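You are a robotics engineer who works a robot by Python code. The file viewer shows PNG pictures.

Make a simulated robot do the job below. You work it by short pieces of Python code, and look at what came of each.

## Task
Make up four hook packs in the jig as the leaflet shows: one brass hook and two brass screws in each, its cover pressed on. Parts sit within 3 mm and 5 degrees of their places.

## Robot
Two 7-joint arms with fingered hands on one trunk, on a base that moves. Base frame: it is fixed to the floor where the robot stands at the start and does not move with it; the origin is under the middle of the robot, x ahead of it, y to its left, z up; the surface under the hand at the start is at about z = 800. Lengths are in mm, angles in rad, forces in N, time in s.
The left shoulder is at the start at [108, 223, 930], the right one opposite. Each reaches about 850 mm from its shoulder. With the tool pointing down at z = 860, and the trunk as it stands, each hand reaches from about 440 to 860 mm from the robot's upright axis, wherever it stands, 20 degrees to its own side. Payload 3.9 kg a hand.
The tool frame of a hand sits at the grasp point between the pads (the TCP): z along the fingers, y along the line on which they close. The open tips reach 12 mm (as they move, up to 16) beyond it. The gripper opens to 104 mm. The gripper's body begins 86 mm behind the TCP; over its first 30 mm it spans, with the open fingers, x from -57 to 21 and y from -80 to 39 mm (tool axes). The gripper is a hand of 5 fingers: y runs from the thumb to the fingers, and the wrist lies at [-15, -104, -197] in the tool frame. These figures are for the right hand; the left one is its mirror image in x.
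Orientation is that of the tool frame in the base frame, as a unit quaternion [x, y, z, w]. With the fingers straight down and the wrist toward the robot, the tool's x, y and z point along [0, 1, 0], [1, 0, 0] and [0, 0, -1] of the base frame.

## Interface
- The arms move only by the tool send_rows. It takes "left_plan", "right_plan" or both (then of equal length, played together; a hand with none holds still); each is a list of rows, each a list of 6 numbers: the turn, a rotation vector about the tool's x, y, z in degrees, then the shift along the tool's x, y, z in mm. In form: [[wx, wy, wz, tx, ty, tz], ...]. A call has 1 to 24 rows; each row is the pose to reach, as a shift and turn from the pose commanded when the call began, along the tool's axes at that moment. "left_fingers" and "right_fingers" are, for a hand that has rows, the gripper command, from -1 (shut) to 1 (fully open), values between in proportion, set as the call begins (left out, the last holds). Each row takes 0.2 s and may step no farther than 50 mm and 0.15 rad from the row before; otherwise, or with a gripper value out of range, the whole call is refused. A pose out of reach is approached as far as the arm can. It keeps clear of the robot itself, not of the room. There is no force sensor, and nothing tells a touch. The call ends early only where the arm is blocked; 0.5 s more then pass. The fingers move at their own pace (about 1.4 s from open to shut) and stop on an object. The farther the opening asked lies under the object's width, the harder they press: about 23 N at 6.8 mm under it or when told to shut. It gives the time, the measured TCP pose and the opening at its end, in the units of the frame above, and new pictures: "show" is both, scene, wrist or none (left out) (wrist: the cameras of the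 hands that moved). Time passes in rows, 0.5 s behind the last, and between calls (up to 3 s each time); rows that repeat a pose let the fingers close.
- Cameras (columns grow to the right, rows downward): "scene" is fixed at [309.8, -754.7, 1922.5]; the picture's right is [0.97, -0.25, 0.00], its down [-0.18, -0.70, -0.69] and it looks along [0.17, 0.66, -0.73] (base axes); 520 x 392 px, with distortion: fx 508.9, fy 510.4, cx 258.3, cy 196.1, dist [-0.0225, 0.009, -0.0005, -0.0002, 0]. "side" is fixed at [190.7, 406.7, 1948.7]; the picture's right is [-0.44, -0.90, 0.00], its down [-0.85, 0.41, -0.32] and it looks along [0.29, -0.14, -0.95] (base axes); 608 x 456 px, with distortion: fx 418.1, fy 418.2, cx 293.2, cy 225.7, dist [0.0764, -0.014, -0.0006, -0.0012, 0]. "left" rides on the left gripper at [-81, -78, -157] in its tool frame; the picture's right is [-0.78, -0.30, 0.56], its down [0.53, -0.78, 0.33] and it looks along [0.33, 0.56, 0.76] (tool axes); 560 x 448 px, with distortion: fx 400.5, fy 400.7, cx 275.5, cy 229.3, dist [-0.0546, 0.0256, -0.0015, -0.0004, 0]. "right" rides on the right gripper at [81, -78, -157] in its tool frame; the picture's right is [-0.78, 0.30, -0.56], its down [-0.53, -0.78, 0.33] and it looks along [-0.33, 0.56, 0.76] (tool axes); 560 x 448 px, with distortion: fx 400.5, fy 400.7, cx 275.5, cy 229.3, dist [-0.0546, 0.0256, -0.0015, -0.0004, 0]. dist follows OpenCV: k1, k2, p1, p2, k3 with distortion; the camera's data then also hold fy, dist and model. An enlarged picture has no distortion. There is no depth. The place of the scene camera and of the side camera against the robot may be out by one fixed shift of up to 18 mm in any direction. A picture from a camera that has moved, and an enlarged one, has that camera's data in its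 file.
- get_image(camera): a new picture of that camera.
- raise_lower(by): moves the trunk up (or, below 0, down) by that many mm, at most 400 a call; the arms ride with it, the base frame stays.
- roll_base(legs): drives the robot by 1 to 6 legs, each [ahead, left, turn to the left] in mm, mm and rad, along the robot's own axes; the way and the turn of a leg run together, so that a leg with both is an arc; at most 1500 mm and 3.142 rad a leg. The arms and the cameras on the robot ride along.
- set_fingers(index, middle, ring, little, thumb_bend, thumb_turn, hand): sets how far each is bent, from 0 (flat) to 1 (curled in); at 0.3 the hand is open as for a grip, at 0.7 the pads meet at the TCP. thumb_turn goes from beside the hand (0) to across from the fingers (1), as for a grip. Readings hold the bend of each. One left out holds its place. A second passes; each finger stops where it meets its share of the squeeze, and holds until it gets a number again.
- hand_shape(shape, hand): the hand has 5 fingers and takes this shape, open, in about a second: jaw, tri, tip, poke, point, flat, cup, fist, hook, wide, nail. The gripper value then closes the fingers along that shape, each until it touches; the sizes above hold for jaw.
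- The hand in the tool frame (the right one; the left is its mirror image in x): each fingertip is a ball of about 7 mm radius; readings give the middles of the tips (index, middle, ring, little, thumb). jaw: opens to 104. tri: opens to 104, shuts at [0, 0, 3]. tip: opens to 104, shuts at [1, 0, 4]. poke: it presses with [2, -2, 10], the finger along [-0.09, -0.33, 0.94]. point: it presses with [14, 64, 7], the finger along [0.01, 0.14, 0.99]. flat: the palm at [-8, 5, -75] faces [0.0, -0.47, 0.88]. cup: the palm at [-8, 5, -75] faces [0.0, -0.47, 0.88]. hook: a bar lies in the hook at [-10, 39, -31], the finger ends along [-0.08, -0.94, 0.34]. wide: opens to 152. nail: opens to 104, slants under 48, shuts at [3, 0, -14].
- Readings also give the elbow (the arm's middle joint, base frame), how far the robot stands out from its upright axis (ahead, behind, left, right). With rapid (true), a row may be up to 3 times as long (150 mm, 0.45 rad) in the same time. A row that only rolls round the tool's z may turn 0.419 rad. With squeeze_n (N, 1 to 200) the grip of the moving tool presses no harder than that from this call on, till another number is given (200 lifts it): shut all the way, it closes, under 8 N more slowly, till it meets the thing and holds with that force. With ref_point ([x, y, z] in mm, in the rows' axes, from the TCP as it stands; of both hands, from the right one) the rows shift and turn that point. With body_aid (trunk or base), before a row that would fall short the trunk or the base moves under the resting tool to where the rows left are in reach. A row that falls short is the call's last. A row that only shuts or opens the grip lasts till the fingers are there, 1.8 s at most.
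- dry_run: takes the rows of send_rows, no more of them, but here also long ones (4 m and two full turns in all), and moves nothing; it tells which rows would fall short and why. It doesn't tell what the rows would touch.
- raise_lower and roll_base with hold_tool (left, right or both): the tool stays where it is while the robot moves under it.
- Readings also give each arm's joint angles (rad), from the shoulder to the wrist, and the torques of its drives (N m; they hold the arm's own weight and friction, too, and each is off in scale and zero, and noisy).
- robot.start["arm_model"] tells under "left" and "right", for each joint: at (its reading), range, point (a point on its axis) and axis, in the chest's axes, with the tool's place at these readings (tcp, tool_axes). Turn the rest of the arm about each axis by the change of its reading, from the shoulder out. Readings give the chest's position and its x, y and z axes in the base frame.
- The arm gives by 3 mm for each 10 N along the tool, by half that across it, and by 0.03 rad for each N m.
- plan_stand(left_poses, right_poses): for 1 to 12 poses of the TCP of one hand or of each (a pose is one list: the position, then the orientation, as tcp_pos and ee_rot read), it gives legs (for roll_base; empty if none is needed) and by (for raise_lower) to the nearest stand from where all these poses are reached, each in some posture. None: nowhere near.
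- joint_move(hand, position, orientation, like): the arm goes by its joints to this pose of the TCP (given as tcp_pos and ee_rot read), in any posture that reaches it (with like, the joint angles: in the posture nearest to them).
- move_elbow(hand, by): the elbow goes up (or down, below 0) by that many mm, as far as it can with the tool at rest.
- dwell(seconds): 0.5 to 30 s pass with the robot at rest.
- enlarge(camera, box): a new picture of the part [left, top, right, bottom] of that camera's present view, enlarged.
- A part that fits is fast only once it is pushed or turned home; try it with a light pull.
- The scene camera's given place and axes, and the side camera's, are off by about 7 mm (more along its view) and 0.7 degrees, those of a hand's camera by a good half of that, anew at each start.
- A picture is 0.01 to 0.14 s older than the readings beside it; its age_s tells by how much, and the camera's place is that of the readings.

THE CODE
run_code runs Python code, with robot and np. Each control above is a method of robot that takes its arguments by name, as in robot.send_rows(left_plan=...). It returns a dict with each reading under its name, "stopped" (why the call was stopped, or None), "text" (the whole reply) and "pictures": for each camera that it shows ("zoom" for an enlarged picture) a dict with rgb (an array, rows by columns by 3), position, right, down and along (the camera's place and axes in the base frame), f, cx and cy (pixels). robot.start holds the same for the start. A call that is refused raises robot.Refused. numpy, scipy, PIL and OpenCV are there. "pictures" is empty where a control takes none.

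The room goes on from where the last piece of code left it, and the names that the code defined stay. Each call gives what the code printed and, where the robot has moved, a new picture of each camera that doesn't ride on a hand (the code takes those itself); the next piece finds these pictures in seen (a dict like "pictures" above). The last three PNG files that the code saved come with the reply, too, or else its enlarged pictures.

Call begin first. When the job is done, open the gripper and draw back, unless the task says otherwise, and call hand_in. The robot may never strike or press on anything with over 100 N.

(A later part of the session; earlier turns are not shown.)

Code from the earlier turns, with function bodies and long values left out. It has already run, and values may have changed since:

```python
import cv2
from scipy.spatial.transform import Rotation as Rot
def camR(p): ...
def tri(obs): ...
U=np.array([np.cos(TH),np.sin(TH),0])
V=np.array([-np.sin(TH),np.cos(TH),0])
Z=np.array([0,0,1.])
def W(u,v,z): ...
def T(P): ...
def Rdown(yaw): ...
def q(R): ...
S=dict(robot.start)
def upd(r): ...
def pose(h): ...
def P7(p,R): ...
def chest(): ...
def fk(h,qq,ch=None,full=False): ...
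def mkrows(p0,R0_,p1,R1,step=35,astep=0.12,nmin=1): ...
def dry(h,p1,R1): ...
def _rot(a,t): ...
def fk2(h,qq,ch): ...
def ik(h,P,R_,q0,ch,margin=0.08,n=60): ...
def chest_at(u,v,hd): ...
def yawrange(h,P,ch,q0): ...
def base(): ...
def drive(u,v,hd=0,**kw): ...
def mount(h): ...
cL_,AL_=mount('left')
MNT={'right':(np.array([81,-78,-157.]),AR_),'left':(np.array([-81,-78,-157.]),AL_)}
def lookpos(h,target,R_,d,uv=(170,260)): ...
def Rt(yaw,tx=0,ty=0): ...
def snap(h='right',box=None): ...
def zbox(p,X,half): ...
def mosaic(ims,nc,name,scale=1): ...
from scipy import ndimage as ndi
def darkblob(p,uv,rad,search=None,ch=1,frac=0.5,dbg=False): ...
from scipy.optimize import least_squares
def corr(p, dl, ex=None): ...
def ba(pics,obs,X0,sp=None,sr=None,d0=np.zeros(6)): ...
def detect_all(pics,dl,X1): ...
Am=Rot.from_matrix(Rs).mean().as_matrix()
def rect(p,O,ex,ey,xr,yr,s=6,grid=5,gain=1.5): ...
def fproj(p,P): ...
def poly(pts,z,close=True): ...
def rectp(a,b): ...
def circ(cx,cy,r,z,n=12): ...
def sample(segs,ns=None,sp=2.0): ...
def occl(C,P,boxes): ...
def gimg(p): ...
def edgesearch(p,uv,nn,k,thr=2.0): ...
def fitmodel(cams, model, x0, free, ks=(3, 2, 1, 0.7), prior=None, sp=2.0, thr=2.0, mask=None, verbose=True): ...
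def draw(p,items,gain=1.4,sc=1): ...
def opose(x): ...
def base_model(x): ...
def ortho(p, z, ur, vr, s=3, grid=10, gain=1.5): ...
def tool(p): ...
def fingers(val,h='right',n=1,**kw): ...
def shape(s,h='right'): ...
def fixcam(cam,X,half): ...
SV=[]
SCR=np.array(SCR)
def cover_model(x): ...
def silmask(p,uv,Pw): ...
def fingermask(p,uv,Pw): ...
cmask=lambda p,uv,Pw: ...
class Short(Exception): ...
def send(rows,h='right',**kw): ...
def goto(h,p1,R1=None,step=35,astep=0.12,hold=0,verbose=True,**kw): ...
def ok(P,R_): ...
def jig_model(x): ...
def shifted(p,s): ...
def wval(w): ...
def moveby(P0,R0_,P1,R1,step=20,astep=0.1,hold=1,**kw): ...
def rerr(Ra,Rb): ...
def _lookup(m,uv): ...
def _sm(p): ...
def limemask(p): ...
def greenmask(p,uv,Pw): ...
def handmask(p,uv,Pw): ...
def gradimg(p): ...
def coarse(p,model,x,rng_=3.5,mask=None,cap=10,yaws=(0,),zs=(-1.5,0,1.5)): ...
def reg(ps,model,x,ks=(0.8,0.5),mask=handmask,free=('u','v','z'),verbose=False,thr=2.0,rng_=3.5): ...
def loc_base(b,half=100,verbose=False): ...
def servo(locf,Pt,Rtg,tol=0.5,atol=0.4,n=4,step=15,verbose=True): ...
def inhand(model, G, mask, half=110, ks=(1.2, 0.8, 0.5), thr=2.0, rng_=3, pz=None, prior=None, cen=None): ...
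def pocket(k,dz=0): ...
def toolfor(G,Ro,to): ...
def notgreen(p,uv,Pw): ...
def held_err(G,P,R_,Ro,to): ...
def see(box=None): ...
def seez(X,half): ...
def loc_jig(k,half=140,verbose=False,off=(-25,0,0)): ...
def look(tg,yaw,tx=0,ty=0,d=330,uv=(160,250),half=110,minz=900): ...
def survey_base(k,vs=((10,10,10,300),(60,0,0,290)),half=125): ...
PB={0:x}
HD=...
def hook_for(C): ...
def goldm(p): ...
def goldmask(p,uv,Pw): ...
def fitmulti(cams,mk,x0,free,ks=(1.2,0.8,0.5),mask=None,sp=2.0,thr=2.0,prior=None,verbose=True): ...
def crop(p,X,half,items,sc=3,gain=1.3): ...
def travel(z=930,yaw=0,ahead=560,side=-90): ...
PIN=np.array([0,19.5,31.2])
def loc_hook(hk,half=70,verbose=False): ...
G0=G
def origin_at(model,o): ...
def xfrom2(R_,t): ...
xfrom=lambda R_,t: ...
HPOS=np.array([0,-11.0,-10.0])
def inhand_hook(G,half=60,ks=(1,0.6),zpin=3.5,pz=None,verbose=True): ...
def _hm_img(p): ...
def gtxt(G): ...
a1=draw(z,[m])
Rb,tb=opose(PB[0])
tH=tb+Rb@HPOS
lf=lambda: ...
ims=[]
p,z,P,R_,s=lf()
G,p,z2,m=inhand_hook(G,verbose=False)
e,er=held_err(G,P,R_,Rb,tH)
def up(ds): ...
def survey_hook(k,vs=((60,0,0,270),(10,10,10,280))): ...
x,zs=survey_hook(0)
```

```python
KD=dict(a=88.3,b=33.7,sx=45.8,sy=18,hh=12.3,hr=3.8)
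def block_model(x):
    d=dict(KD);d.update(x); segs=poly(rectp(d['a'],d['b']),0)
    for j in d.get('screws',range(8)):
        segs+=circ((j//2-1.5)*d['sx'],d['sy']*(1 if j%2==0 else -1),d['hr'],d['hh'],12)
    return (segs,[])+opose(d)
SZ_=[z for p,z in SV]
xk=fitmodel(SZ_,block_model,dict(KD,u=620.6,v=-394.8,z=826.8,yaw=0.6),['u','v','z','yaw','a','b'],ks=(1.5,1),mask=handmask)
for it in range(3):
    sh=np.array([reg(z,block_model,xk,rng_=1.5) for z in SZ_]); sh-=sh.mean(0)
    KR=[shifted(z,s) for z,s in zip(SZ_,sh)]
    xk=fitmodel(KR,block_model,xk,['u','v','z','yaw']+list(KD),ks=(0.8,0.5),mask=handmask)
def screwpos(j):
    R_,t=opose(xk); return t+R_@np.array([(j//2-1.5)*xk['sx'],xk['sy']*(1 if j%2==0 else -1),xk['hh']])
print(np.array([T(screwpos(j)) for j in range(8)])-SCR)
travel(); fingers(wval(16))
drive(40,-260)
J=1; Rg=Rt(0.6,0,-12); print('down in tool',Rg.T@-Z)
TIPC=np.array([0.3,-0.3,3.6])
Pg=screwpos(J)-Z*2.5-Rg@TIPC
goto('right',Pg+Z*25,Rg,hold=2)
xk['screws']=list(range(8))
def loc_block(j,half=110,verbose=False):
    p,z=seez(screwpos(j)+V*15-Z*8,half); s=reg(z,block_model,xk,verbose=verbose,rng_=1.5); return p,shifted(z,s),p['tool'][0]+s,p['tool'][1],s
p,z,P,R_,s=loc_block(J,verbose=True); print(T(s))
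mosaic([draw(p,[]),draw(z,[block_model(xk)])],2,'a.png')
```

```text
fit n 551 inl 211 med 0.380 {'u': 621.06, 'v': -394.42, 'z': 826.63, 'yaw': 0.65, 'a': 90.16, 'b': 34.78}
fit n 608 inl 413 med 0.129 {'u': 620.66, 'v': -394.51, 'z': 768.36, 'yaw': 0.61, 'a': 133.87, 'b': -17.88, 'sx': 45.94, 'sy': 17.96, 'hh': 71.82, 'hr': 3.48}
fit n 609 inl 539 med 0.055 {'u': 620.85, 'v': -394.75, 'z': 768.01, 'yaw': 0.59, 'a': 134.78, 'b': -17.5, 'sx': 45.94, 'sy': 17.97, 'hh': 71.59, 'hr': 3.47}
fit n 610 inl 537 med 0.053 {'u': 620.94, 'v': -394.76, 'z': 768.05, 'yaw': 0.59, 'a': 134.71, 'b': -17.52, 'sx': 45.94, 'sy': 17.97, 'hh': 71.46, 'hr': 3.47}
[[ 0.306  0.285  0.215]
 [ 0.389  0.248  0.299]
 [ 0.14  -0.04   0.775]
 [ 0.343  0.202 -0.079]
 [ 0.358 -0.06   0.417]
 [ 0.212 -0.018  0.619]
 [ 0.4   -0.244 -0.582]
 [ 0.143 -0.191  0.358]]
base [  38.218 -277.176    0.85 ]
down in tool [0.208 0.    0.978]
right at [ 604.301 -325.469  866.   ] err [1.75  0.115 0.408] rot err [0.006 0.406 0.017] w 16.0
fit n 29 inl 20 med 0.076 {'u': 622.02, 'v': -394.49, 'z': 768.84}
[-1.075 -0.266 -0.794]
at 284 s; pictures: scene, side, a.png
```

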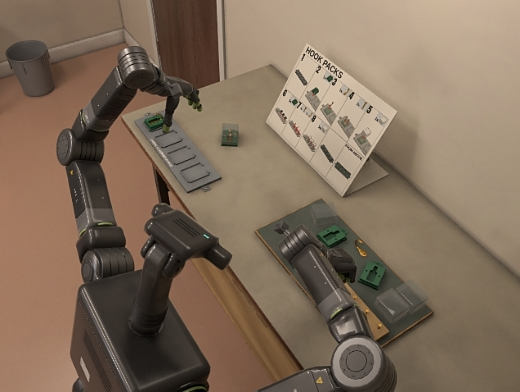

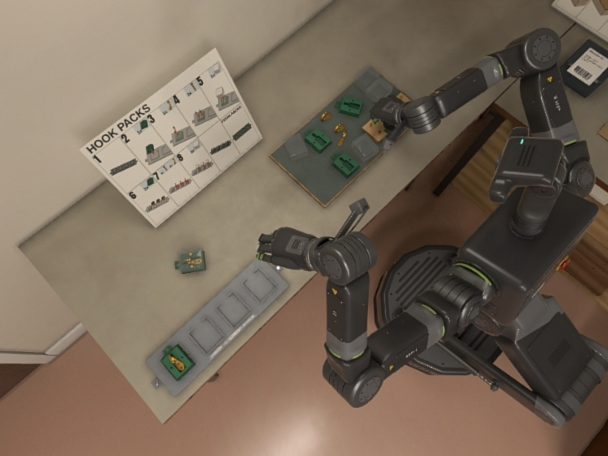

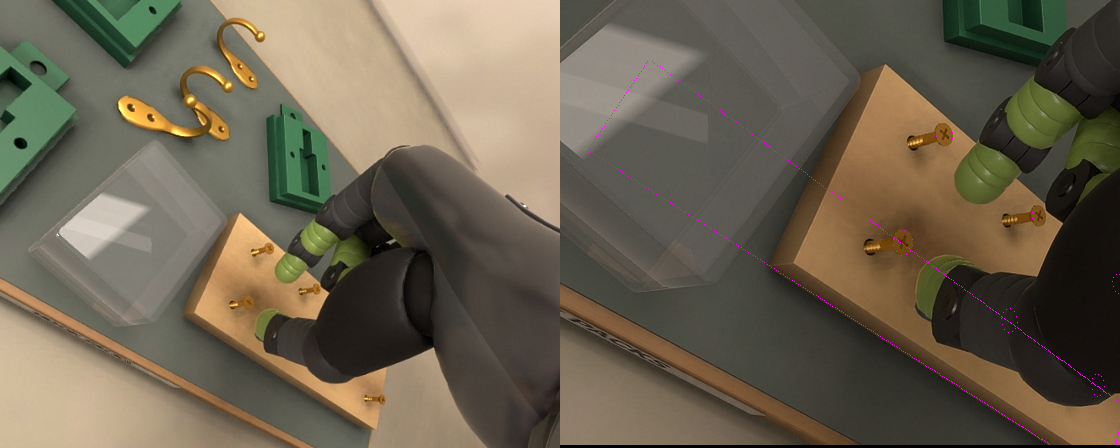

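```python
def woodmask(p,uv,Pw):
    if '_wm' not in p:
        g=_sm(p); m=(g[...,0]>g[...,2]*1.5)&(g[...,0]>g[...,1]*1.15)&(g[...,0]>60)
        p['_wm']=ndi.binary_dilation(ndi.binary_opening(m),iterations=5)&~ndi.binary_dilation(limemask(p),iterations=5)
    return _lookup(p['_wm'],uv)
hz=xk['z']+xk['hh']
xk=dict(KD,u=620.9,v=-394.76,z=827,hh=hz-827,yaw=0.59,sx=45.94,sy=17.97,hr=3.47,a=88.3,b=33.7)
xk=fitmodel(KR,block_model,xk,['z','hh','a','b'],ks=(1.5,0.8,0.5),mask=woodmask,prior=dict(z=1,hh=1,a=1,b=1))
print(xk)
p,z,P,R_,s=[None]*5
def loc_block(j,half=110,verbose=False):
    p,z=seez(screwpos(j)+V*10-Z*8,half); s=reg(z,block_model,xk,verbose=verbose,rng_=1.5,mask=woodmask); return p,shifted(z,s),p['tool'][0]+s,p['tool'][1],s
p,z,P,R_,s=loc_block(J,verbose=True); print(T(s))
mosaic([draw(KR[0],[block_model(xk)]),draw(KR[5],[block_model(xk)]),draw(z,[block_model(xk)])],3,'a.png')
```

```text
fit n 2019 inl 1926 med 0.042 {'z': 825.35, 'hh': 14.22, 'a': 88.88, 'b': 33.93}
{'a': 88.88287079028107, 'b': 33.93383955889695, 'sx': 45.94, 'sy': 17.97, 'hh': 14.219180513996546, 'hr': 3.47, 'u': 620.9, 'v': -394.76, 'z': 825.3466067412046, 'yaw': 0.59}
fit n 166 inl 158 med 0.032 {'u': 621.99, 'v': -394.52, 'z': 826.15}
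[-1.089 -0.242 -0.802]
at 284 s; pictures: a.png
```

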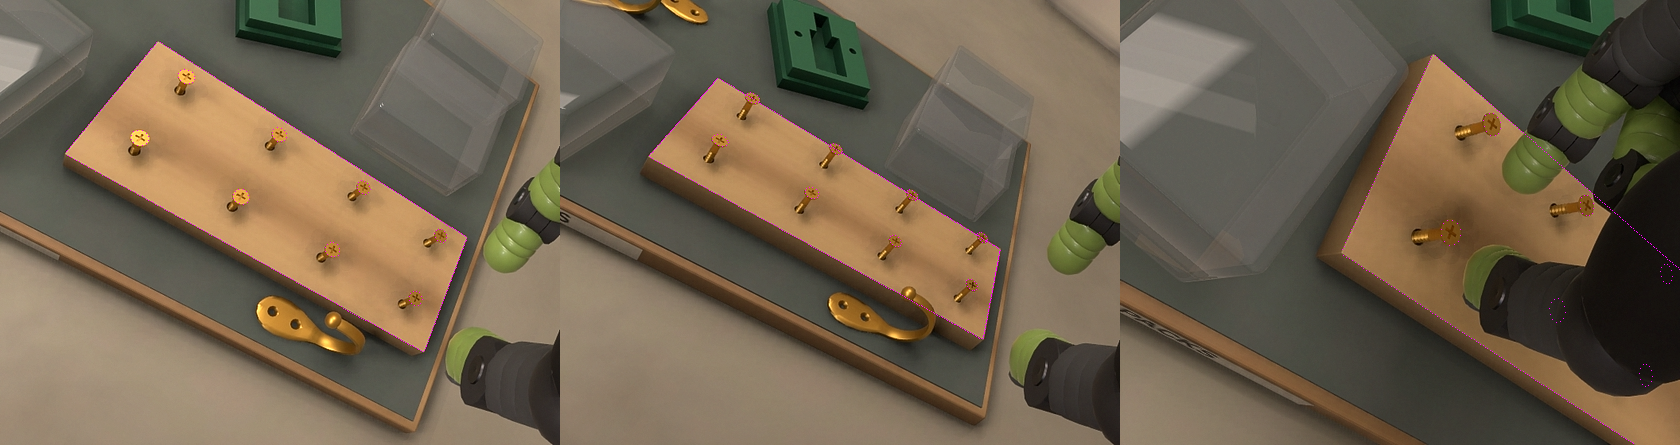

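```python
lf=lambda: loc_block(J)
Pg=screwpos(J)-Z*3.0-Rg@TIPC
p,z,P,R_,s=servo(lf,Pg+Z*10,Rg,n=2)
p,z,P,R_,s=servo(lf,Pg,Rg,step=5,n=4,tol=0.4)
SG=(R_.T@(screwpos(J)-P),R_.T@-Z); print(SG)
SBOX=[205,262,305,342]
z1=see(SBOX)
fingers(-1,n=1,squeeze_n=5); print(S['right_gripper_width'],S['right_fingertips'])
send([[0]*6]*3); print(S['right_gripper_width'],S['right_fingertips'])
z2=see(SBOX)
def scr_pts(z,SG,Ls=(0,5,10,15,20,25)):
    P,R_=see()['tool']; return np.array([P+R_@(SG[0]+SG[1]*l) for l in Ls])
mosaic([draw(z1,[scr_pts(z1,SG)]),draw(z2,[scr_pts(z2,SG)])],2,'a.png')
```

```text
servo it 2 err [-0.254  1.129  0.405] [0.062 0.306 0.027] shift [-0.158  0.119  0.662]
servo it 2 err [-0.061 -0.154 -0.071] [-0.266  0.018  0.161] shift [-0.12  -0.019 -0.929]
(array([-0.185, -0.238,  0.565]), array([0.212, 0.   , 0.977]))
1.1 [[2.7, 4.9, 3.6], [-8.7, -3.4, -49.6], [-24.4, -7.1, -58.2], [-36.1, -7.9, -63.6], [0.2, -8.7, 3.3]]
0.0 [[2.2, 3.7, 4.5], [-9.2, -2.9, -56.7], [-25.2, -6.3, -62.9], [-36.8, -7.1, -69.4], [0.2, -8.7, 3.3]]
at 288 s; pictures: scene, side, a.png
```

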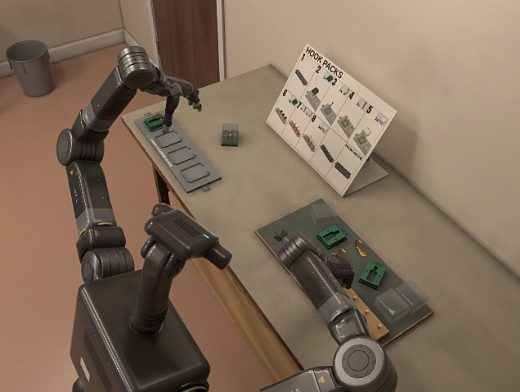

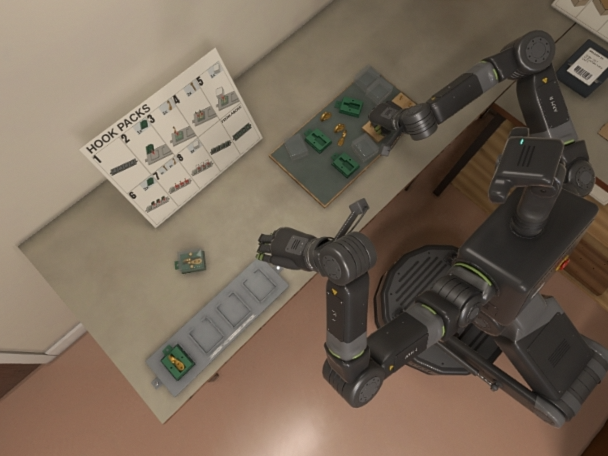

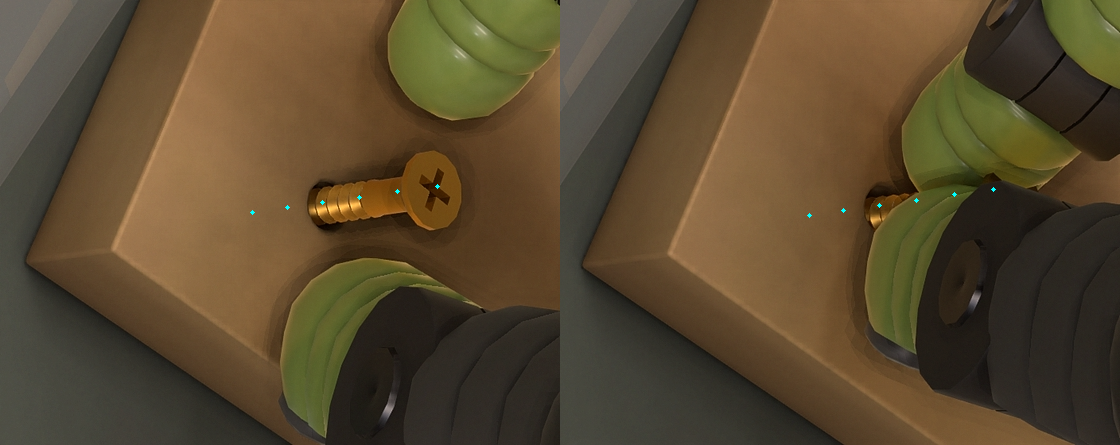

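```python
up((2,4,7,10,10)); z1=see(SBOX); a1=draw(z1,[scr_pts(z1,SG)])
up((4,8,14,22,30,30)); z2=see(SBOX); print(S['right_gripper_width'],S['right_fingertips'])
P,R_=pose('right')
mosaic([a1,draw(z2,[scr_pts(z2,SG)]),draw(fixcam('scene',P,25),[]),draw(fixcam('side',P,25),[])],2,'a.png')
```

```text
0.0 [[2.2, 3.7, 4.5], [-7.7, -3.0, -58.0], [-25.2, -4.5, -63.9], [-36.8, -7.1, -69.4], [0.2, -8.7, 3.3]]
at 291 s; pictures: scene, side, a.png
```

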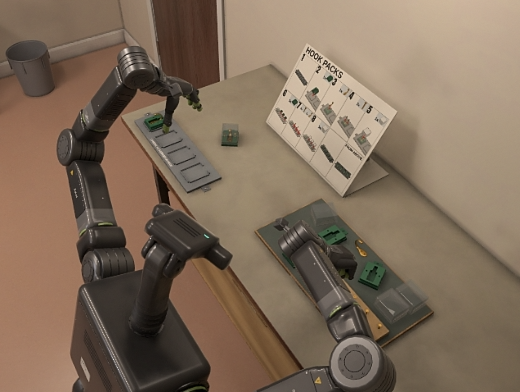

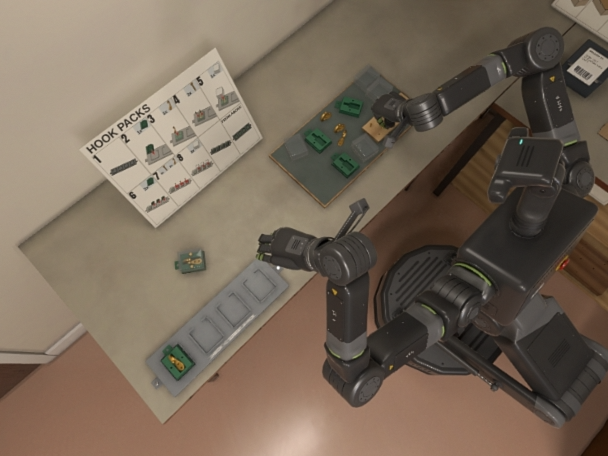

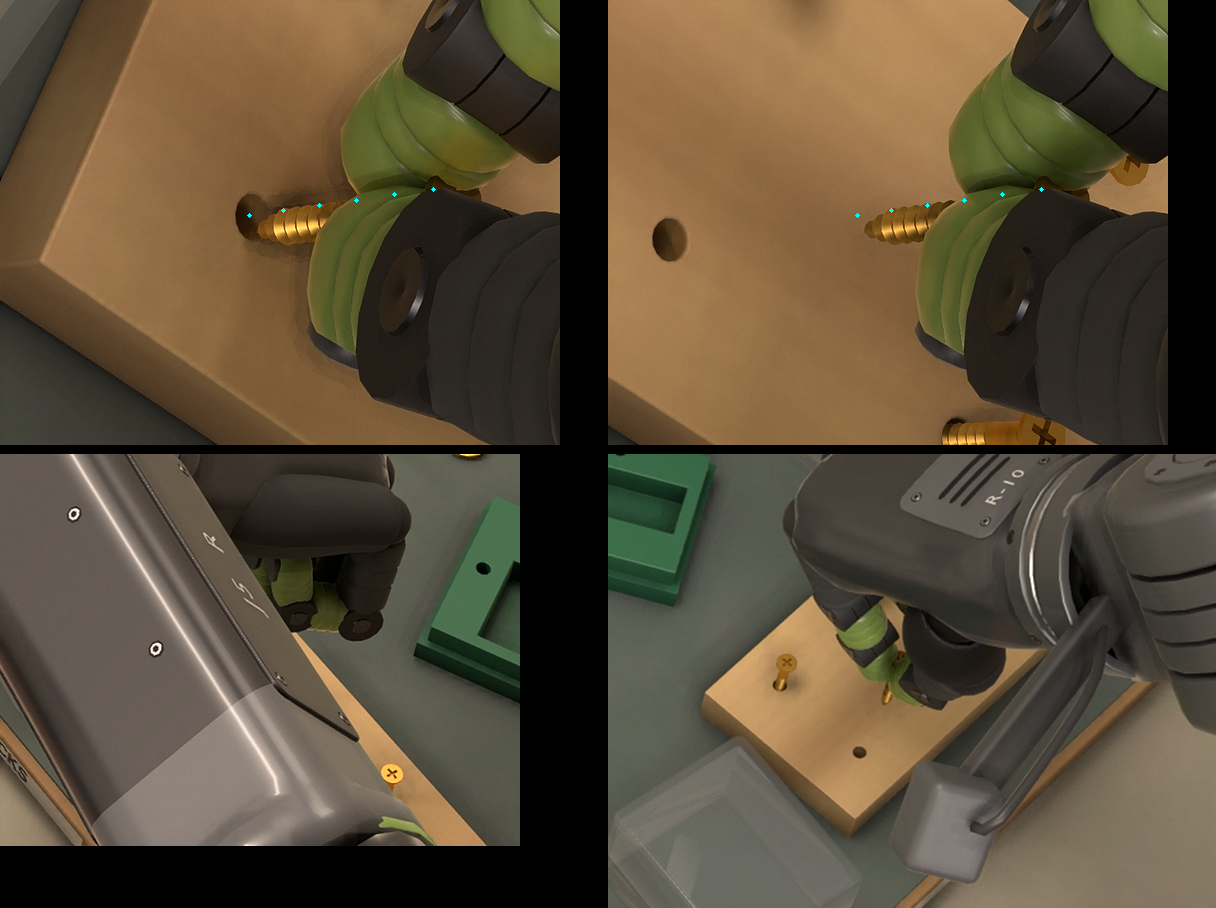

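```python
p,z,P,R_,s=loc_block(J,verbose=True)
zs_=dict(fixcam('side',P,30)); 
x=coarse(zs_,block_model,xk,16,woodmask,zs=(0,)); x=fitmodel([zs_],block_model,x,['u','v','yaw'],ks=(2,1,0.8),mask=woodmask); zs_=shifted(zs_,opose(xk)[1]-opose(x)[1])
zt=shifted(see(SBOX),s)
tp0=P+R_@(SG[0]+SG[1]*24); print(fproj(zs_,tp0),fproj(zt,tp0))
uv=fproj(zs_,tp0)[0]; x0,y0=(uv-30).astype(int)
im=np.array(zs_['rgb'])[y0:y0+60,x0:x0+60]; im=cv2.resize(np.clip(im*1.4,0,255).astype(np.uint8),None,fx=8,fy=8,interpolation=cv2.INTER_CUBIC); print(x0,y0)
mosaic([draw(zs_,[block_model(xk)]),im,draw(zt,[])],3,'a.png')
```

```text
fit n 180 inl 167 med 0.029 {'u': 621.05, 'v': -394.75, 'z': 825.57}
fit n 127 inl 117 med 0.071 {'u': 628.65, 'v': -395.12, 'yaw': 0.61}
[[276.653 243.794]] [[255.474 213.95 ]]
246 213
at 291 s; pictures: a.png
```

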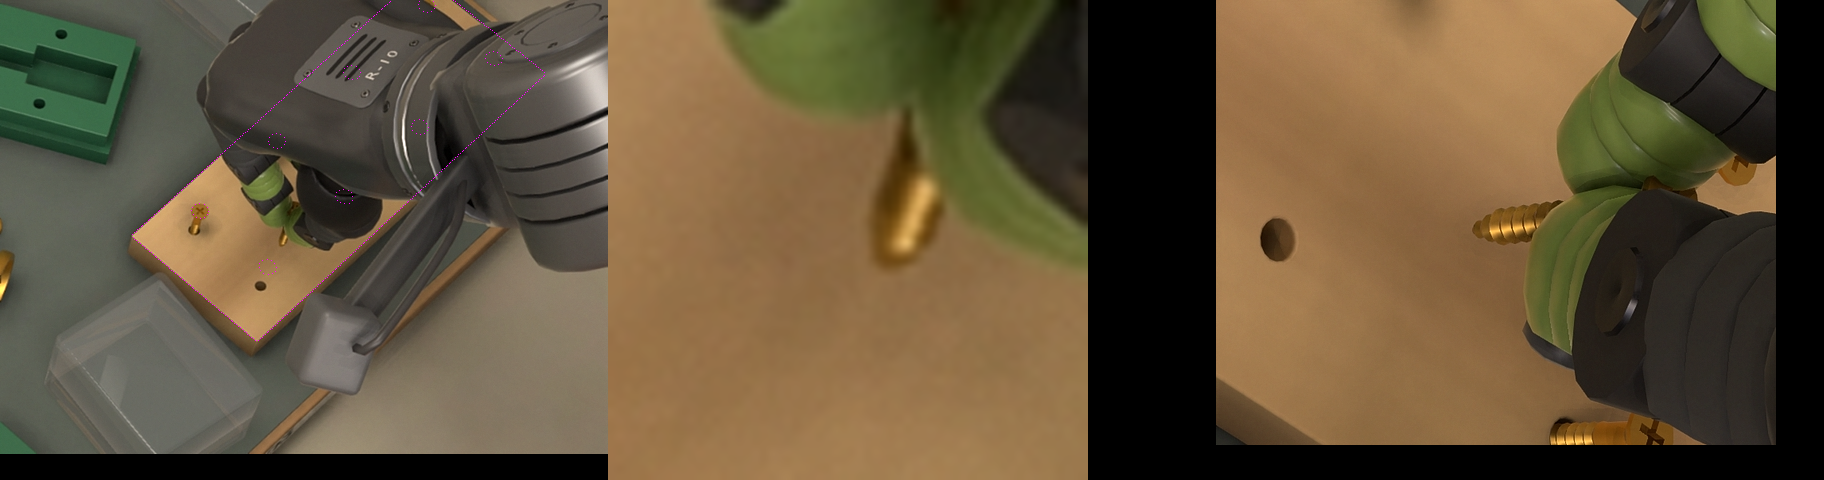

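```python
goto('right',pose('right')[0]+Z*50,None,verbose=False)
goto('right',W(590,-330,925),Rg,step=25)
MNT['left']=(np.array([-81,-77.6,-157.7]),Am*np.array([[1,-1,-1],[-1,1,1],[-1,1,1]]))
print(MNT['left'][1],AL_)
def leftpose(tg,az,el,roll,d,uv=(410,200)):
    c,A=MNT['left']; n=np.array([(uv[0]-275.5)/400.5,(uv[1]-229.3)/400.7,1]);n/=np.linalg.norm(n); nt=A.T@n
    w=-(np.cos(np.radians(el))*(np.cos(np.radians(az))*U+np.sin(np.radians(az))*V)+np.sin(np.radians(el))*Z)
    def fr(a,b):
        b=b-a*(a@b);b/=np.linalg.norm(b);return np.stack([a,b,np.cross(a,b)],1)
    R_=Rot.from_rotvec(w*np.radians(roll)).as_matrix()@fr(w,Z)@fr(nt,np.array([-1.,0,0])).T
    return tg-w*d-R_@c,R_
chp=chest(); b_=base(); tgr=W(b_[0]+555,b_[1]-40,835)
for az in(65,75):
  for roll in(-60,-30,0,30,60):
    Pl,Rl=leftpose(tgr,az,22,roll,450); qq,pts=ik('left',Pl,Rl,np.array(S['left_joint angles']),chp,margin=0.1,n=150)
    print(az,roll,'tcp',T(Pl-tgr),'cam',T(Pl+Rl@MNT['left'][0]-tgr),None if qq is None else ('elbow',T(pts[3]-tgr),'wrist',T(pts[5]-tgr),qq))
```

```text
right at [ 591.08  -329.269  923.8  ] err [ 1.08   0.731 -1.2  ] rot err [0.188 0.29  0.195] w 0.0
[[-0.776 -0.296  0.557]
 [ 0.535 -0.777  0.332]
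 [ 0.334  0.556  0.761]] [[-0.776 -0.296  0.557]
 [ 0.536 -0.776  0.333]
 [ 0.334  0.557  0.76 ]]
65 -60 tcp [ 48.267 268.141  73.959] cam [176.33  378.141 168.573] ('elbow', array([-179.403,  443.151,  129.63 ]), 'wrist', array([122.363, 467.339, 143.425]), array([ 1.989,  0.617, -1.649,  0.617,  2.705, -1.891,  0.877]))
65 -30 tcp [ 75.226 268.282  45.443] cam [176.33  378.141 168.573] None
65 0 tcp [110.58  257.768  32.047] cam [176.33  378.141 168.573] None
65 30 tcp [144.857 239.415  37.361] cam [176.33  378.141 168.573] None
65 60 tcp [168.872 218.143  59.96 ] cam [176.33  378.141 168.573] None
75 -60 tcp [  0.972 272.449  73.959] cam [107.988 403.016 168.573] ('elbow', array([-259.885,  528.589,  136.586]), 'wrist', array([ 39.401, 481.509, 143.426]), array([ 2.065,  0.974, -1.723,  1.214,  2.745, -1.517,  1.051]))
75 -30 tcp [ 27.496 277.269  45.443] cam [107.988 403.016 168.573] ('elbow', array([-226.62 ,  501.954,  114.162]), 'wrist', array([ 75.966, 486.147, 108.86 ]), array([ 1.939,  0.849, -1.639,  0.981,  2.762, -1.557,  0.451]))
75 0 tcp [ 64.14  273.054  32.047] cam [107.988 403.016 168.573] ('elbow', array([-176.597,  440.006,   99.209]), 'wrist', array([123.881, 479.141,  94.826]), array([ 1.872,  0.606, -1.537,  0.555,  2.759, -1.733, -0.124]))
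75 30 tcp [101.083 260.932  37.361] cam [107.988 403.016 168.573] None
75 60 tcp [128.427 244.153  59.96 ] cam [107.988 403.016 168.573] None
at 293 s; pictures: scene, side
```

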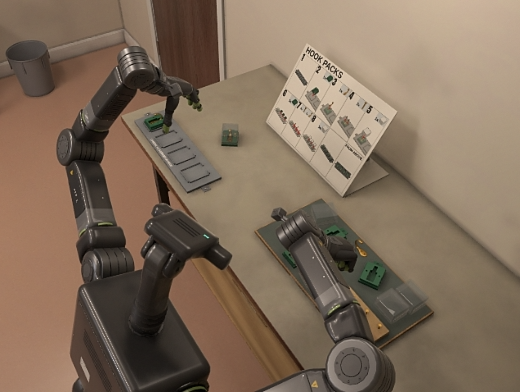

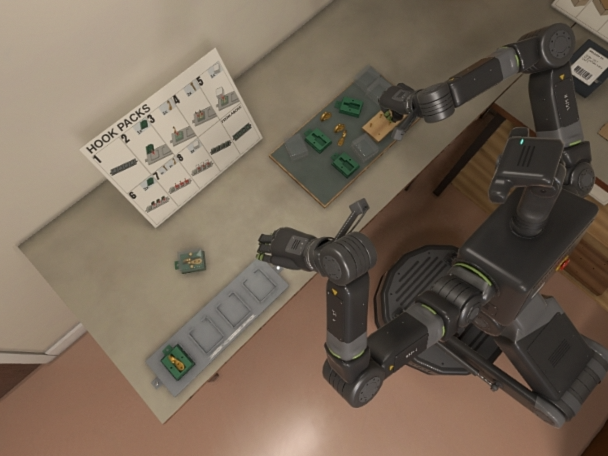

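```python
drive(-40,575)
shape('fist','left')
b_=base(); tgr=W(514,532,835)
Pl,Rl=leftpose(tgr,75,30,-65,470); print(T(Pl),dry('left',Pl,Rl))
if dry('left',Pl,Rl).startswith('every'):
    goto('left',Pl,Rl,hold=2); print(S['left_joint angles'],T(S['left_elbow']))
Rb,tb=opose(PB[0]); HOLE=tb+Rb@np.array([17.5,0,0])
SL=24.0; tipT=SG[0]+SG[1]*SL+np.array([-0.5,-1.4,0]); dirT=SG[1]
goto('right',HOLE+Z*35-Rg@tipT,Rg,hold=2)
pl=snap('left'); zl=snap('left',zbox(pl,tb+Z*15,45))
z1=see(SBOX)
mosaic([draw(pl,[]),draw(zl,[base_model(PB[0])]),draw(z1,[scr_pts(z1,SG)])],3,'a.png')
```

```text
base [-36.783 579.636   0.449]
[513.049 806.387 960.251] every row is in reach
left fingertips at the last pose, as now bent (base frame): [[249.0, 981.0, 970.0], [234.0, 983.0, 966.0], [219.0, 986.0, 964.0], [208.0, 993.0, 959.0], [270.0, 943.0, 951.0]]
left at [513.885 808.155 961.3  ] err [0.836 1.768 1.049] rot err [-0.083 -0.162  0.005] w 0.0
[2.199, 0.983, -1.649, 1.265, 2.604, -1.593, 1.312] [ 253.311 1065.681  997.1  ]
right at [516.605 516.542 883.6  ] err [ 1.276  1.353 -1.974] rot err [ 0.02  -0.18  -0.085] w 0.0
at 304 s; pictures: scene, side, a.png
```

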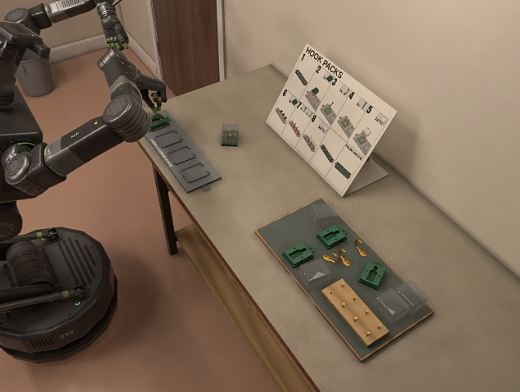

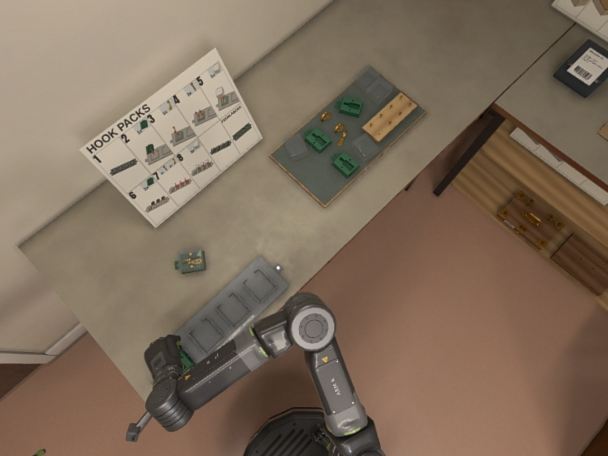

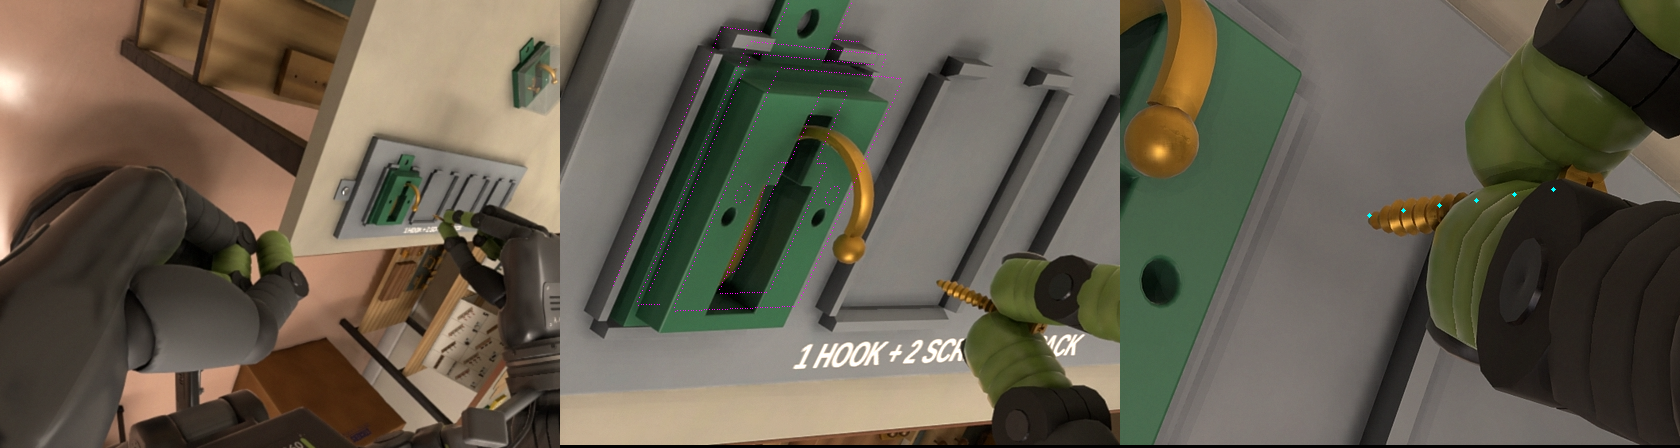

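```python
LSH=np.zeros(3)
def seeL(X,half,b,rng_=2.0):
    global LSH
    pl=snap('left'); pl=shifted(pl,camR(pl).T@LSH); zl=snap('left',zbox(pl,X,half)); zl=shifted(zl,camR(zl).T@LSH)
    s=reg(zl,base_model,b,mask=greenmask,rng_=rng_); LSH=LSH+camR(zl)@s*(0.3 if rng_<5 else 1); return shifted(zl,s)
def sdf_of(z,pxmm):
    gm=ndi.binary_fill_holes(ndi.binary_closing(goldm(z),iterations=1)); gm=ndi.binary_opening(gm)
    return ndi.gaussian_filter((ndi.distance_transform_edt(~gm)-ndi.distance_transform_edt(gm)).astype(np.float32),1)/pxmm
PROF=np.array([(0.0,0.0),(0.6,0.55),(1.5,1.05),(2.5,1.5)]+[(l,1.7) for l in np.arange(3.5,14,0.75)])
def fit_screw(zs,tip,d,head=None,skip=0.0):
    data=[]
    for z in zs:
        pxmm=z['f']/np.linalg.norm(tip-z['position']); data.append((z,sdf_of(z,pxmm),ndi.binary_dilation(_hm_img(z),iterations=int(pxmm*0.5))))
    e1=np.cross(d,U);e1/=np.linalg.norm(e1);e2=np.cross(d,e1); pr=PROF[PROF[:,0]>=skip]
    def un(v):
        dd=d+e1*v[3]/20+e2*v[4]/20; return tip+v[:3],dd/np.linalg.norm(dd)
    def pts(v,z):
        t,dd=un(v); n=np.cross(dd,t-z['position']);n/=np.linalg.norm(n); c=t-pr[:,:1]*dd
        return fproj(z,np.vstack([c+pr[:,1:]*n,c-pr[:,1:]*n])),fproj(z,c)
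    def res(v,val):
        out=[]
        for (z,sdf,hm),(ok_,okc) in zip(data,val):
            uv,c=pts(v,z); w=np.tile(np.where(pr[:,0]<1,2.0,1.0),2)
            out.append((ndi.map_coordinates(sdf,[uv[:,1],uv[:,0]],order=1,mode='nearest')*w)[ok_])
            out.append((np.maximum(0,ndi.map_coordinates(sdf,[c[:,1],c[:,0]],order=1,mode='nearest')+pr[:,1]*0.75))[okc])
        t,dd=un(v); out.append(v[:3]*0.03)
        if head is not None: out.append((t-dd*SL-head)*0.15)
        return np.concatenate(out)
    v=np.zeros(5)
    for fs in(1.0,0.4,0.2):
        val=[]
        for z,sdf,hm in data:
            uv,c=pts(v,z); val.append((~_lookup(hm,uv),~_lookup(hm,c)))
        s=least_squares(res,v,args=(val,),loss='cauchy',f_scale=fs,diff_step=None); v=s.x
    t,dd=un(v); return t,dd,np.median(abs(s.fun)),[pts(v,z)[0] for z in zs]
def rot_up(im,z,X):
    a,b_=fproj(z,np.array([X,X+Z*5])); ang=np.degrees(np.arctan2(*(b_-a)[::-1]))+90
    M=cv2.getRotationMatrix2D((float(a[0]),float(a[1])),ang,1.0); M[:,2]+=np.array([220,260])-a
    return cv2.warpAffine(im,M,(440,440))
def screw_state(k,hole,skip=0.0):
    global tipT,dirT
    p,z,P,R_,s=loc_base(PB[k],half=100); tip=P+R_@tipT; d=R_@dirT
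    zt=shifted(see(zbox(p,tip-s-d*2,42)),s); zl=seeL(opose(PB[k])[1]+Z*8,42,PB[k])
    t,dd,med,uvs=fit_screw([zt,zl],tip,d,P+R_@np.array([0,-1,0.3]),skip)
    tipT=R_.T@(t-P); dirT=R_.T@dd; ims=[]
    for zz,uv in zip((zt,zl),uvs):
        im=draw(zz,[hole,np.r_[t[:2],hole[2]]])
        for a in uv: cv2.circle(im,(int(round(a[0])),int(round(a[1]))),1,(255,0,255),-1)
        ims.append(rot_up(im,zz,(t+hole)/2))
    print('tip-hole',T(t-hole),'lean',np.degrees(T(dd)[:2]),'med %.2f'%med,'tipT',tipT,'head',tipT-dirT*SL)
    return P,R_,t,dd,ims
zl=seeL(tb+Z*8,42,PB[0],rng_=9); print(LSH)
P,R_,t,dd,ims=screw_state(0,HOLE)
mosaic(ims+[draw(zl,[base_model(PB[0])])],3,'a.png')
```

```text
[ 2.259 -5.073 -3.12 ]
tip-hole [ 1.658  2.476 36.034] lean [-0.828  3.559] med 0.15 tipT [ 6.172 -2.468 20.936] head [-0.333 -2.043 -2.162]
at 304 s; pictures: a.png
```

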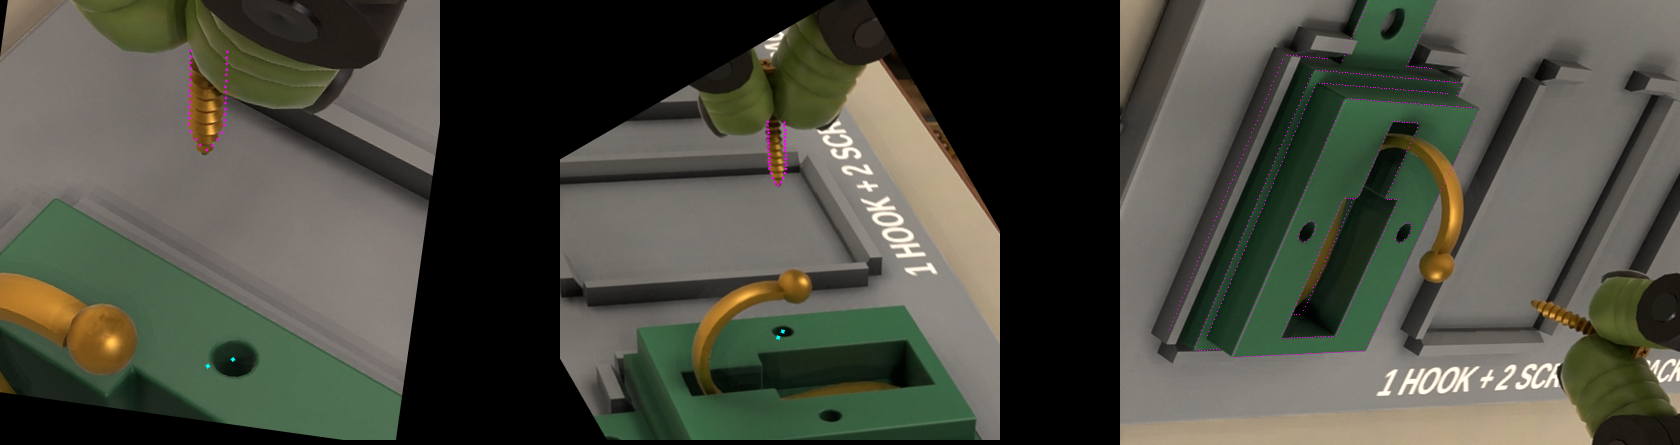

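```python
def align_R(R_,dd,maxtilt=13.5):
    ax=np.cross(dd,-Z); R1=Rot.from_rotvec(ax).as_matrix()@R_
    dt=R1.T@-Z; a=np.degrees(np.arctan2(dt[0],dt[2]))
    if a>maxtilt: R1=R1@Rot.from_euler('y',a-maxtilt,degrees=True).as_matrix()
    return R1
def screw_to(k,hole,h,st,tol=0.45,n=4,rot=True,maxtilt=13.5,step=6):
    P,R_,t,dd,ims=st
    for it in range(n):
        R1=align_R(R_,dd,maxtilt) if rot and it==0 else R_
        moveby(P,R_,hole+Z*h-R1@tipT,R1,step=step,hold=2)
        P,R_,t,dd,ims=st=screw_state(k,hole); e=T(t-hole-Z*h)
        if abs(e[:2]).max()<tol and abs(e[2])<1: break
    return st
st=(P,R_,t,dd,ims)
st=screw_to(0,HOLE,12,st,tol=0.8); a=st[4]
st=screw_to(0,HOLE,2.5,st)
mosaic(a+st[4],4,'a.png')
```

```text
tip-hole [-0.136 -0.078 10.77 ] lean [0.157 2.508] med 0.19 tipT [ 6.183 -2.253 21.722] head [-0.308 -2.059 -1.383]
tip-hole [ 0.861 -0.527 11.661] lean [ 3.458 -0.878] med 0.25 tipT [ 5.829 -1.718 22.69 ] head [ 0.602 -2.742 -0.711]
tip-hole [-0.083  0.358 11.92 ] lean [1.673 0.882] med 0.25 tipT [ 6.054 -2.037 22.133] head [ 0.138 -2.345 -1.124]
tip-hole [-0.372  0.69   3.991] lean [ 6.354 -8.234] med 0.21 tipT [ 5.972 -2.196 21.057] head [ 3.832 -5.062 -2.675]
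tip-hole [ 0.192 -0.546  2.499] lean [-1.779  2.701] med 0.21 tipT [ 6.185 -2.332 21.319] head [-0.504 -1.832 -1.724]
tip-hole [-0.258  0.139  2.621] lean [-1.855  2.959] med 0.18 tipT [ 6.232 -2.4   21.04 ] head [-0.596 -1.868 -1.962]
at 309 s; pictures: scene, side, a.png
```

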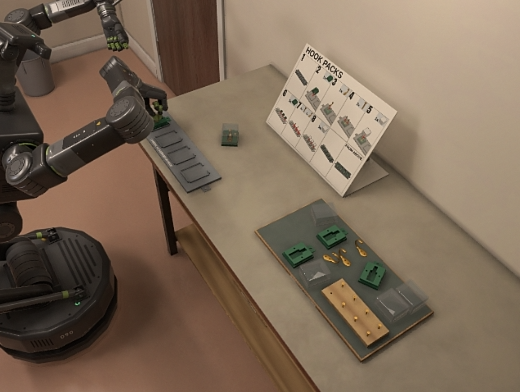

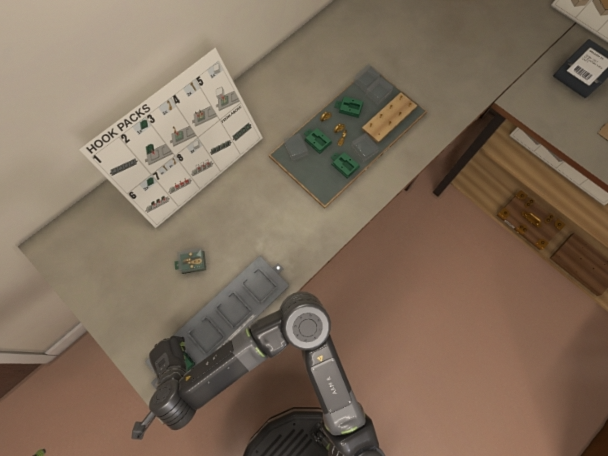

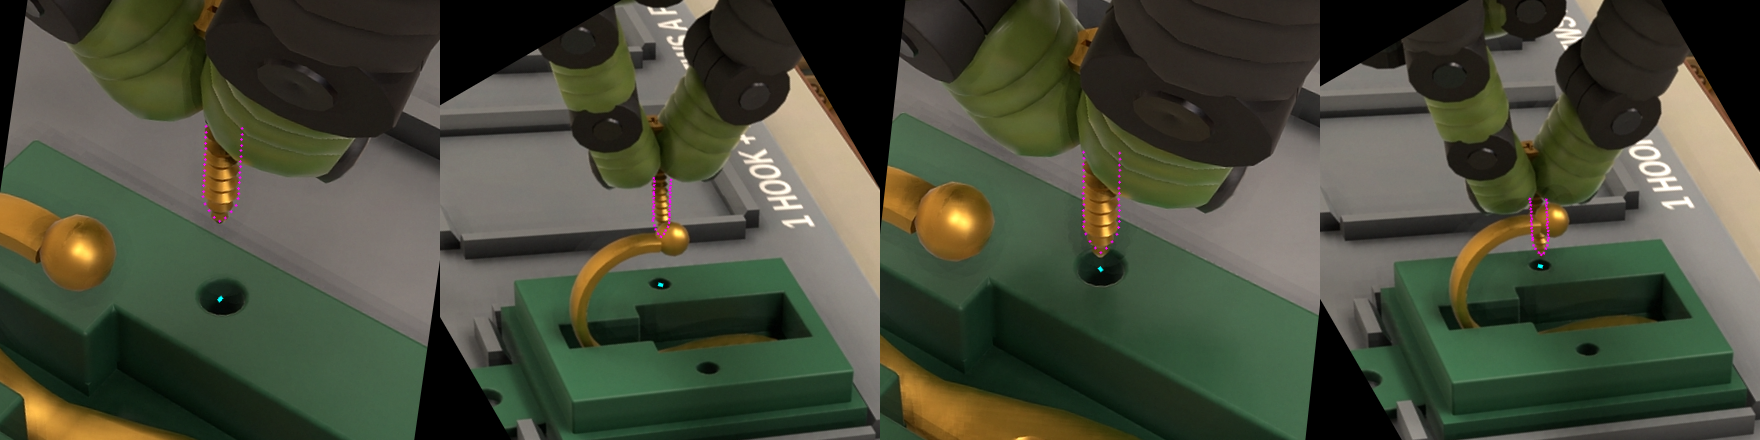

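```python
def screw_look(k,hole):
    p,z,P,R_,s=loc_base(PB[k],half=100); tip=P+R_@tipT; d=R_@dirT
    zt=shifted(see(zbox(p,hole-s+Z*6,42)),s); zl=seeL(opose(PB[k])[1]+Z*8,42,PB[k])
    print('expected tip-hole',T(tip-hole),S['right_fingertips'][0],S['right_fingertips'][4])
    return P,R_,tip,[rot_up(draw(zz,[np.array([tip-d*l for l in(0,SL)])]),zz,hole+Z*3) for zz in(zt,zl)]
P,R_,t,dd,ims=st
moveby(P,R_,P-Z*6,R_,step=1.5,hold=2)
P,R_,t,ims=screw_look(0,HOLE)
mosaic(ims,2,'a.png')
```

```text
expected tip-hole [-0.055  0.72  -4.166] [2.2, 5.8, 4.9] [1.4, -7.8, 3.4]
at 311 s; pictures: scene, side, a.png
```

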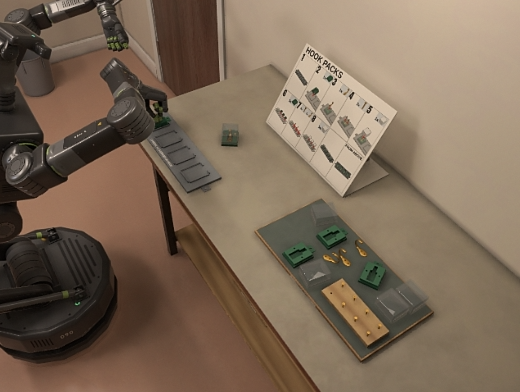

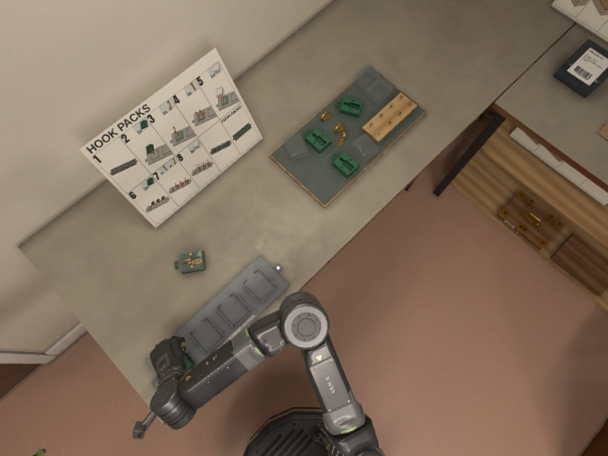

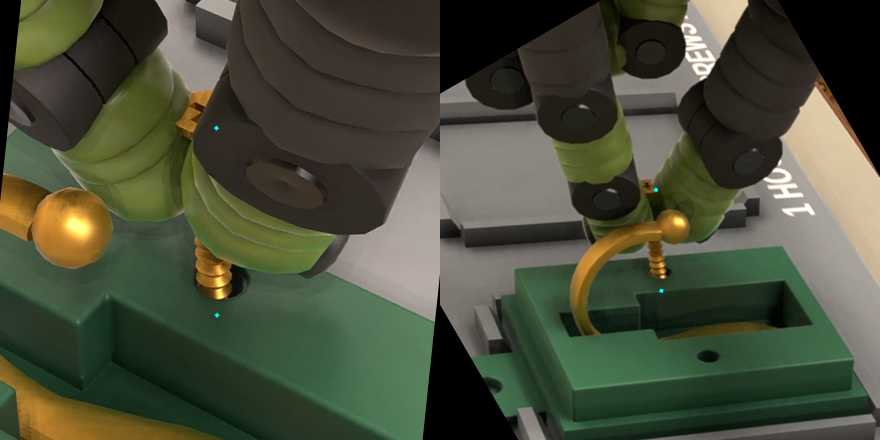

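```python
moveby(P,R_,P-Z*4.6-V*0.7,R_,step=1.5,hold=2)
P,R_,t,ims=screw_look(0,HOLE)
fingers(wval(14),n=1); send([[0]*6]*2); print(S['right_gripper_width'])
P,R_,t,ims2=screw_look(0,HOLE)
mosaic(ims+ims2,4,'a.png')
```

```text
expected tip-hole [ 0.302 -0.359 -7.622] [1.8, 3.6, 3.5] [1.3, -8.2, 2.9]
14.4
expected tip-hole [ 0.427 -0.253 -7.652] [0.9, 14.4, 4.8] [0.3, -14.6, 3.1]
at 314 s; pictures: scene, side, a.png
```

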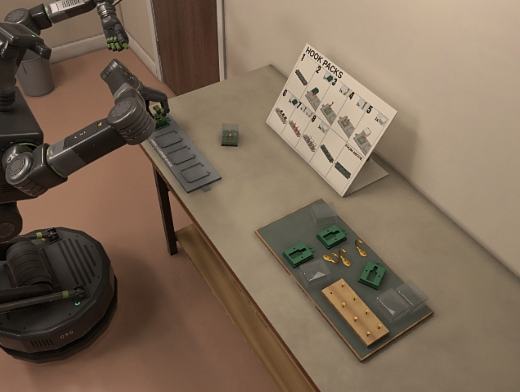

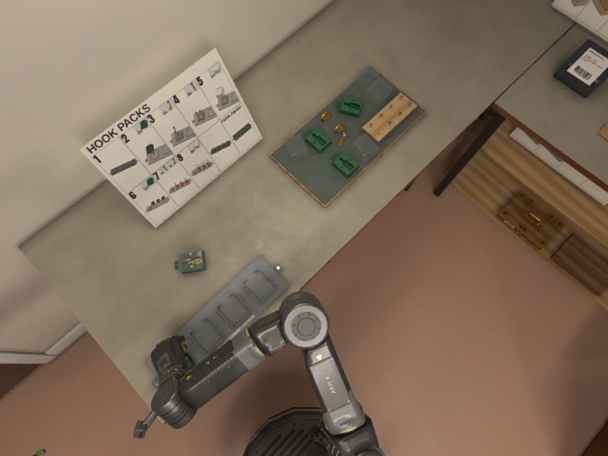

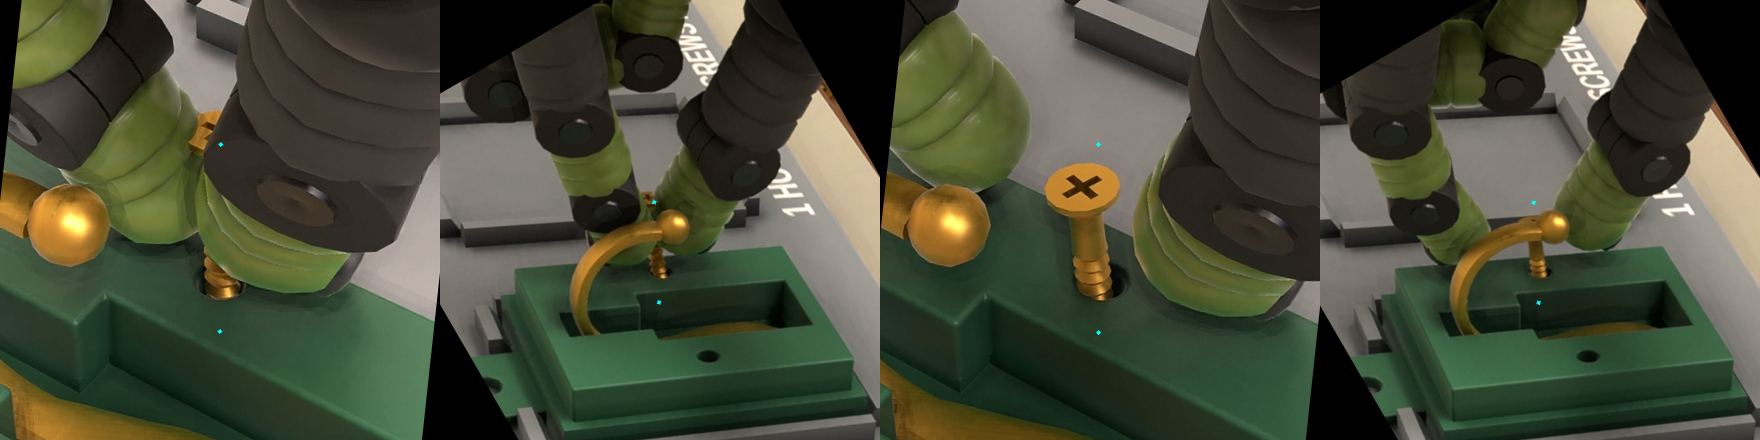

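```python
up((3,8,15,25,40,55,55))
def head_model(x):
    return (circ(0,0,3.47,0,14),[])+opose(x)
def headblob(z,X):
    # centre of the cross recess: darkest part inside the head
    return None
def survey_pack(k,vs=((0,15,15,270),(50,0,0,265),(-30,0,0,265)),half=55):
    Rb,tb=opose(PB[k]); zs=[]
    for a in vs:
        R_=Rt(*a[:3]);P=lookpos('right',tb,R_,a[3],(165,270))
        if P[2]<880 or not ok(P,R_): print('skip',a);continue
        goto('right',P,R_,hold=2,verbose=False); p,z=seez(tb,85)
        s=reg(z,base_model,PB[k],mask=greenmask,rng_=2); zs.append(shifted(see(zbox(p,tb+Z*6-s,half)),s))
    return zs
def measure_screw(zs,k,sx):
    Rb,tb=opose(PB[k]); x=xfrom(Rb,tb+Rb@[sx,0,12])
    cs=[opose(coarse(z,head_model,x,2.5,goldmask,zs=(0,),cap=25))[1] for z in zs]
    X,e=tri([(z,fproj(z,c)[0]) for z,c in zip(zs,cs)]) if len(zs)>1 else (cs[0],0)
    x=fitmodel(zs,head_model,xfrom(Rb,X),['u','v','z','rx','ry'],ks=(0.6,0.4),mask=goldmask,sp=0.5,verbose=False)
    Ro,to=opose(x); d=Rb.T@(to-tb)-[sx,0,0]; n=Rb.T@Ro[:,2]
    print('screw',k,sx,'head offset',d,'lean from offset (24mm) %.1f deg'%np.degrees(np.hypot(*d[:2])/24),'face normal',np.degrees(n[:2]),e)
    return x
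zs=survey_pack(0); x=measure_screw(zs,0,17.5)
mosaic([draw(z,[head_model(x),np.array([HOLE,HOLE+Z*12])]) for z in zs],3,'a.png')
```

```text
screw 0 17.5 head offset [-0.421  1.781 12.067] lean from offset (24mm) 4.4 deg face normal [0.283 5.262] [0.712 0.467 1.163]
at 323 s; pictures: scene, side, a.png
```

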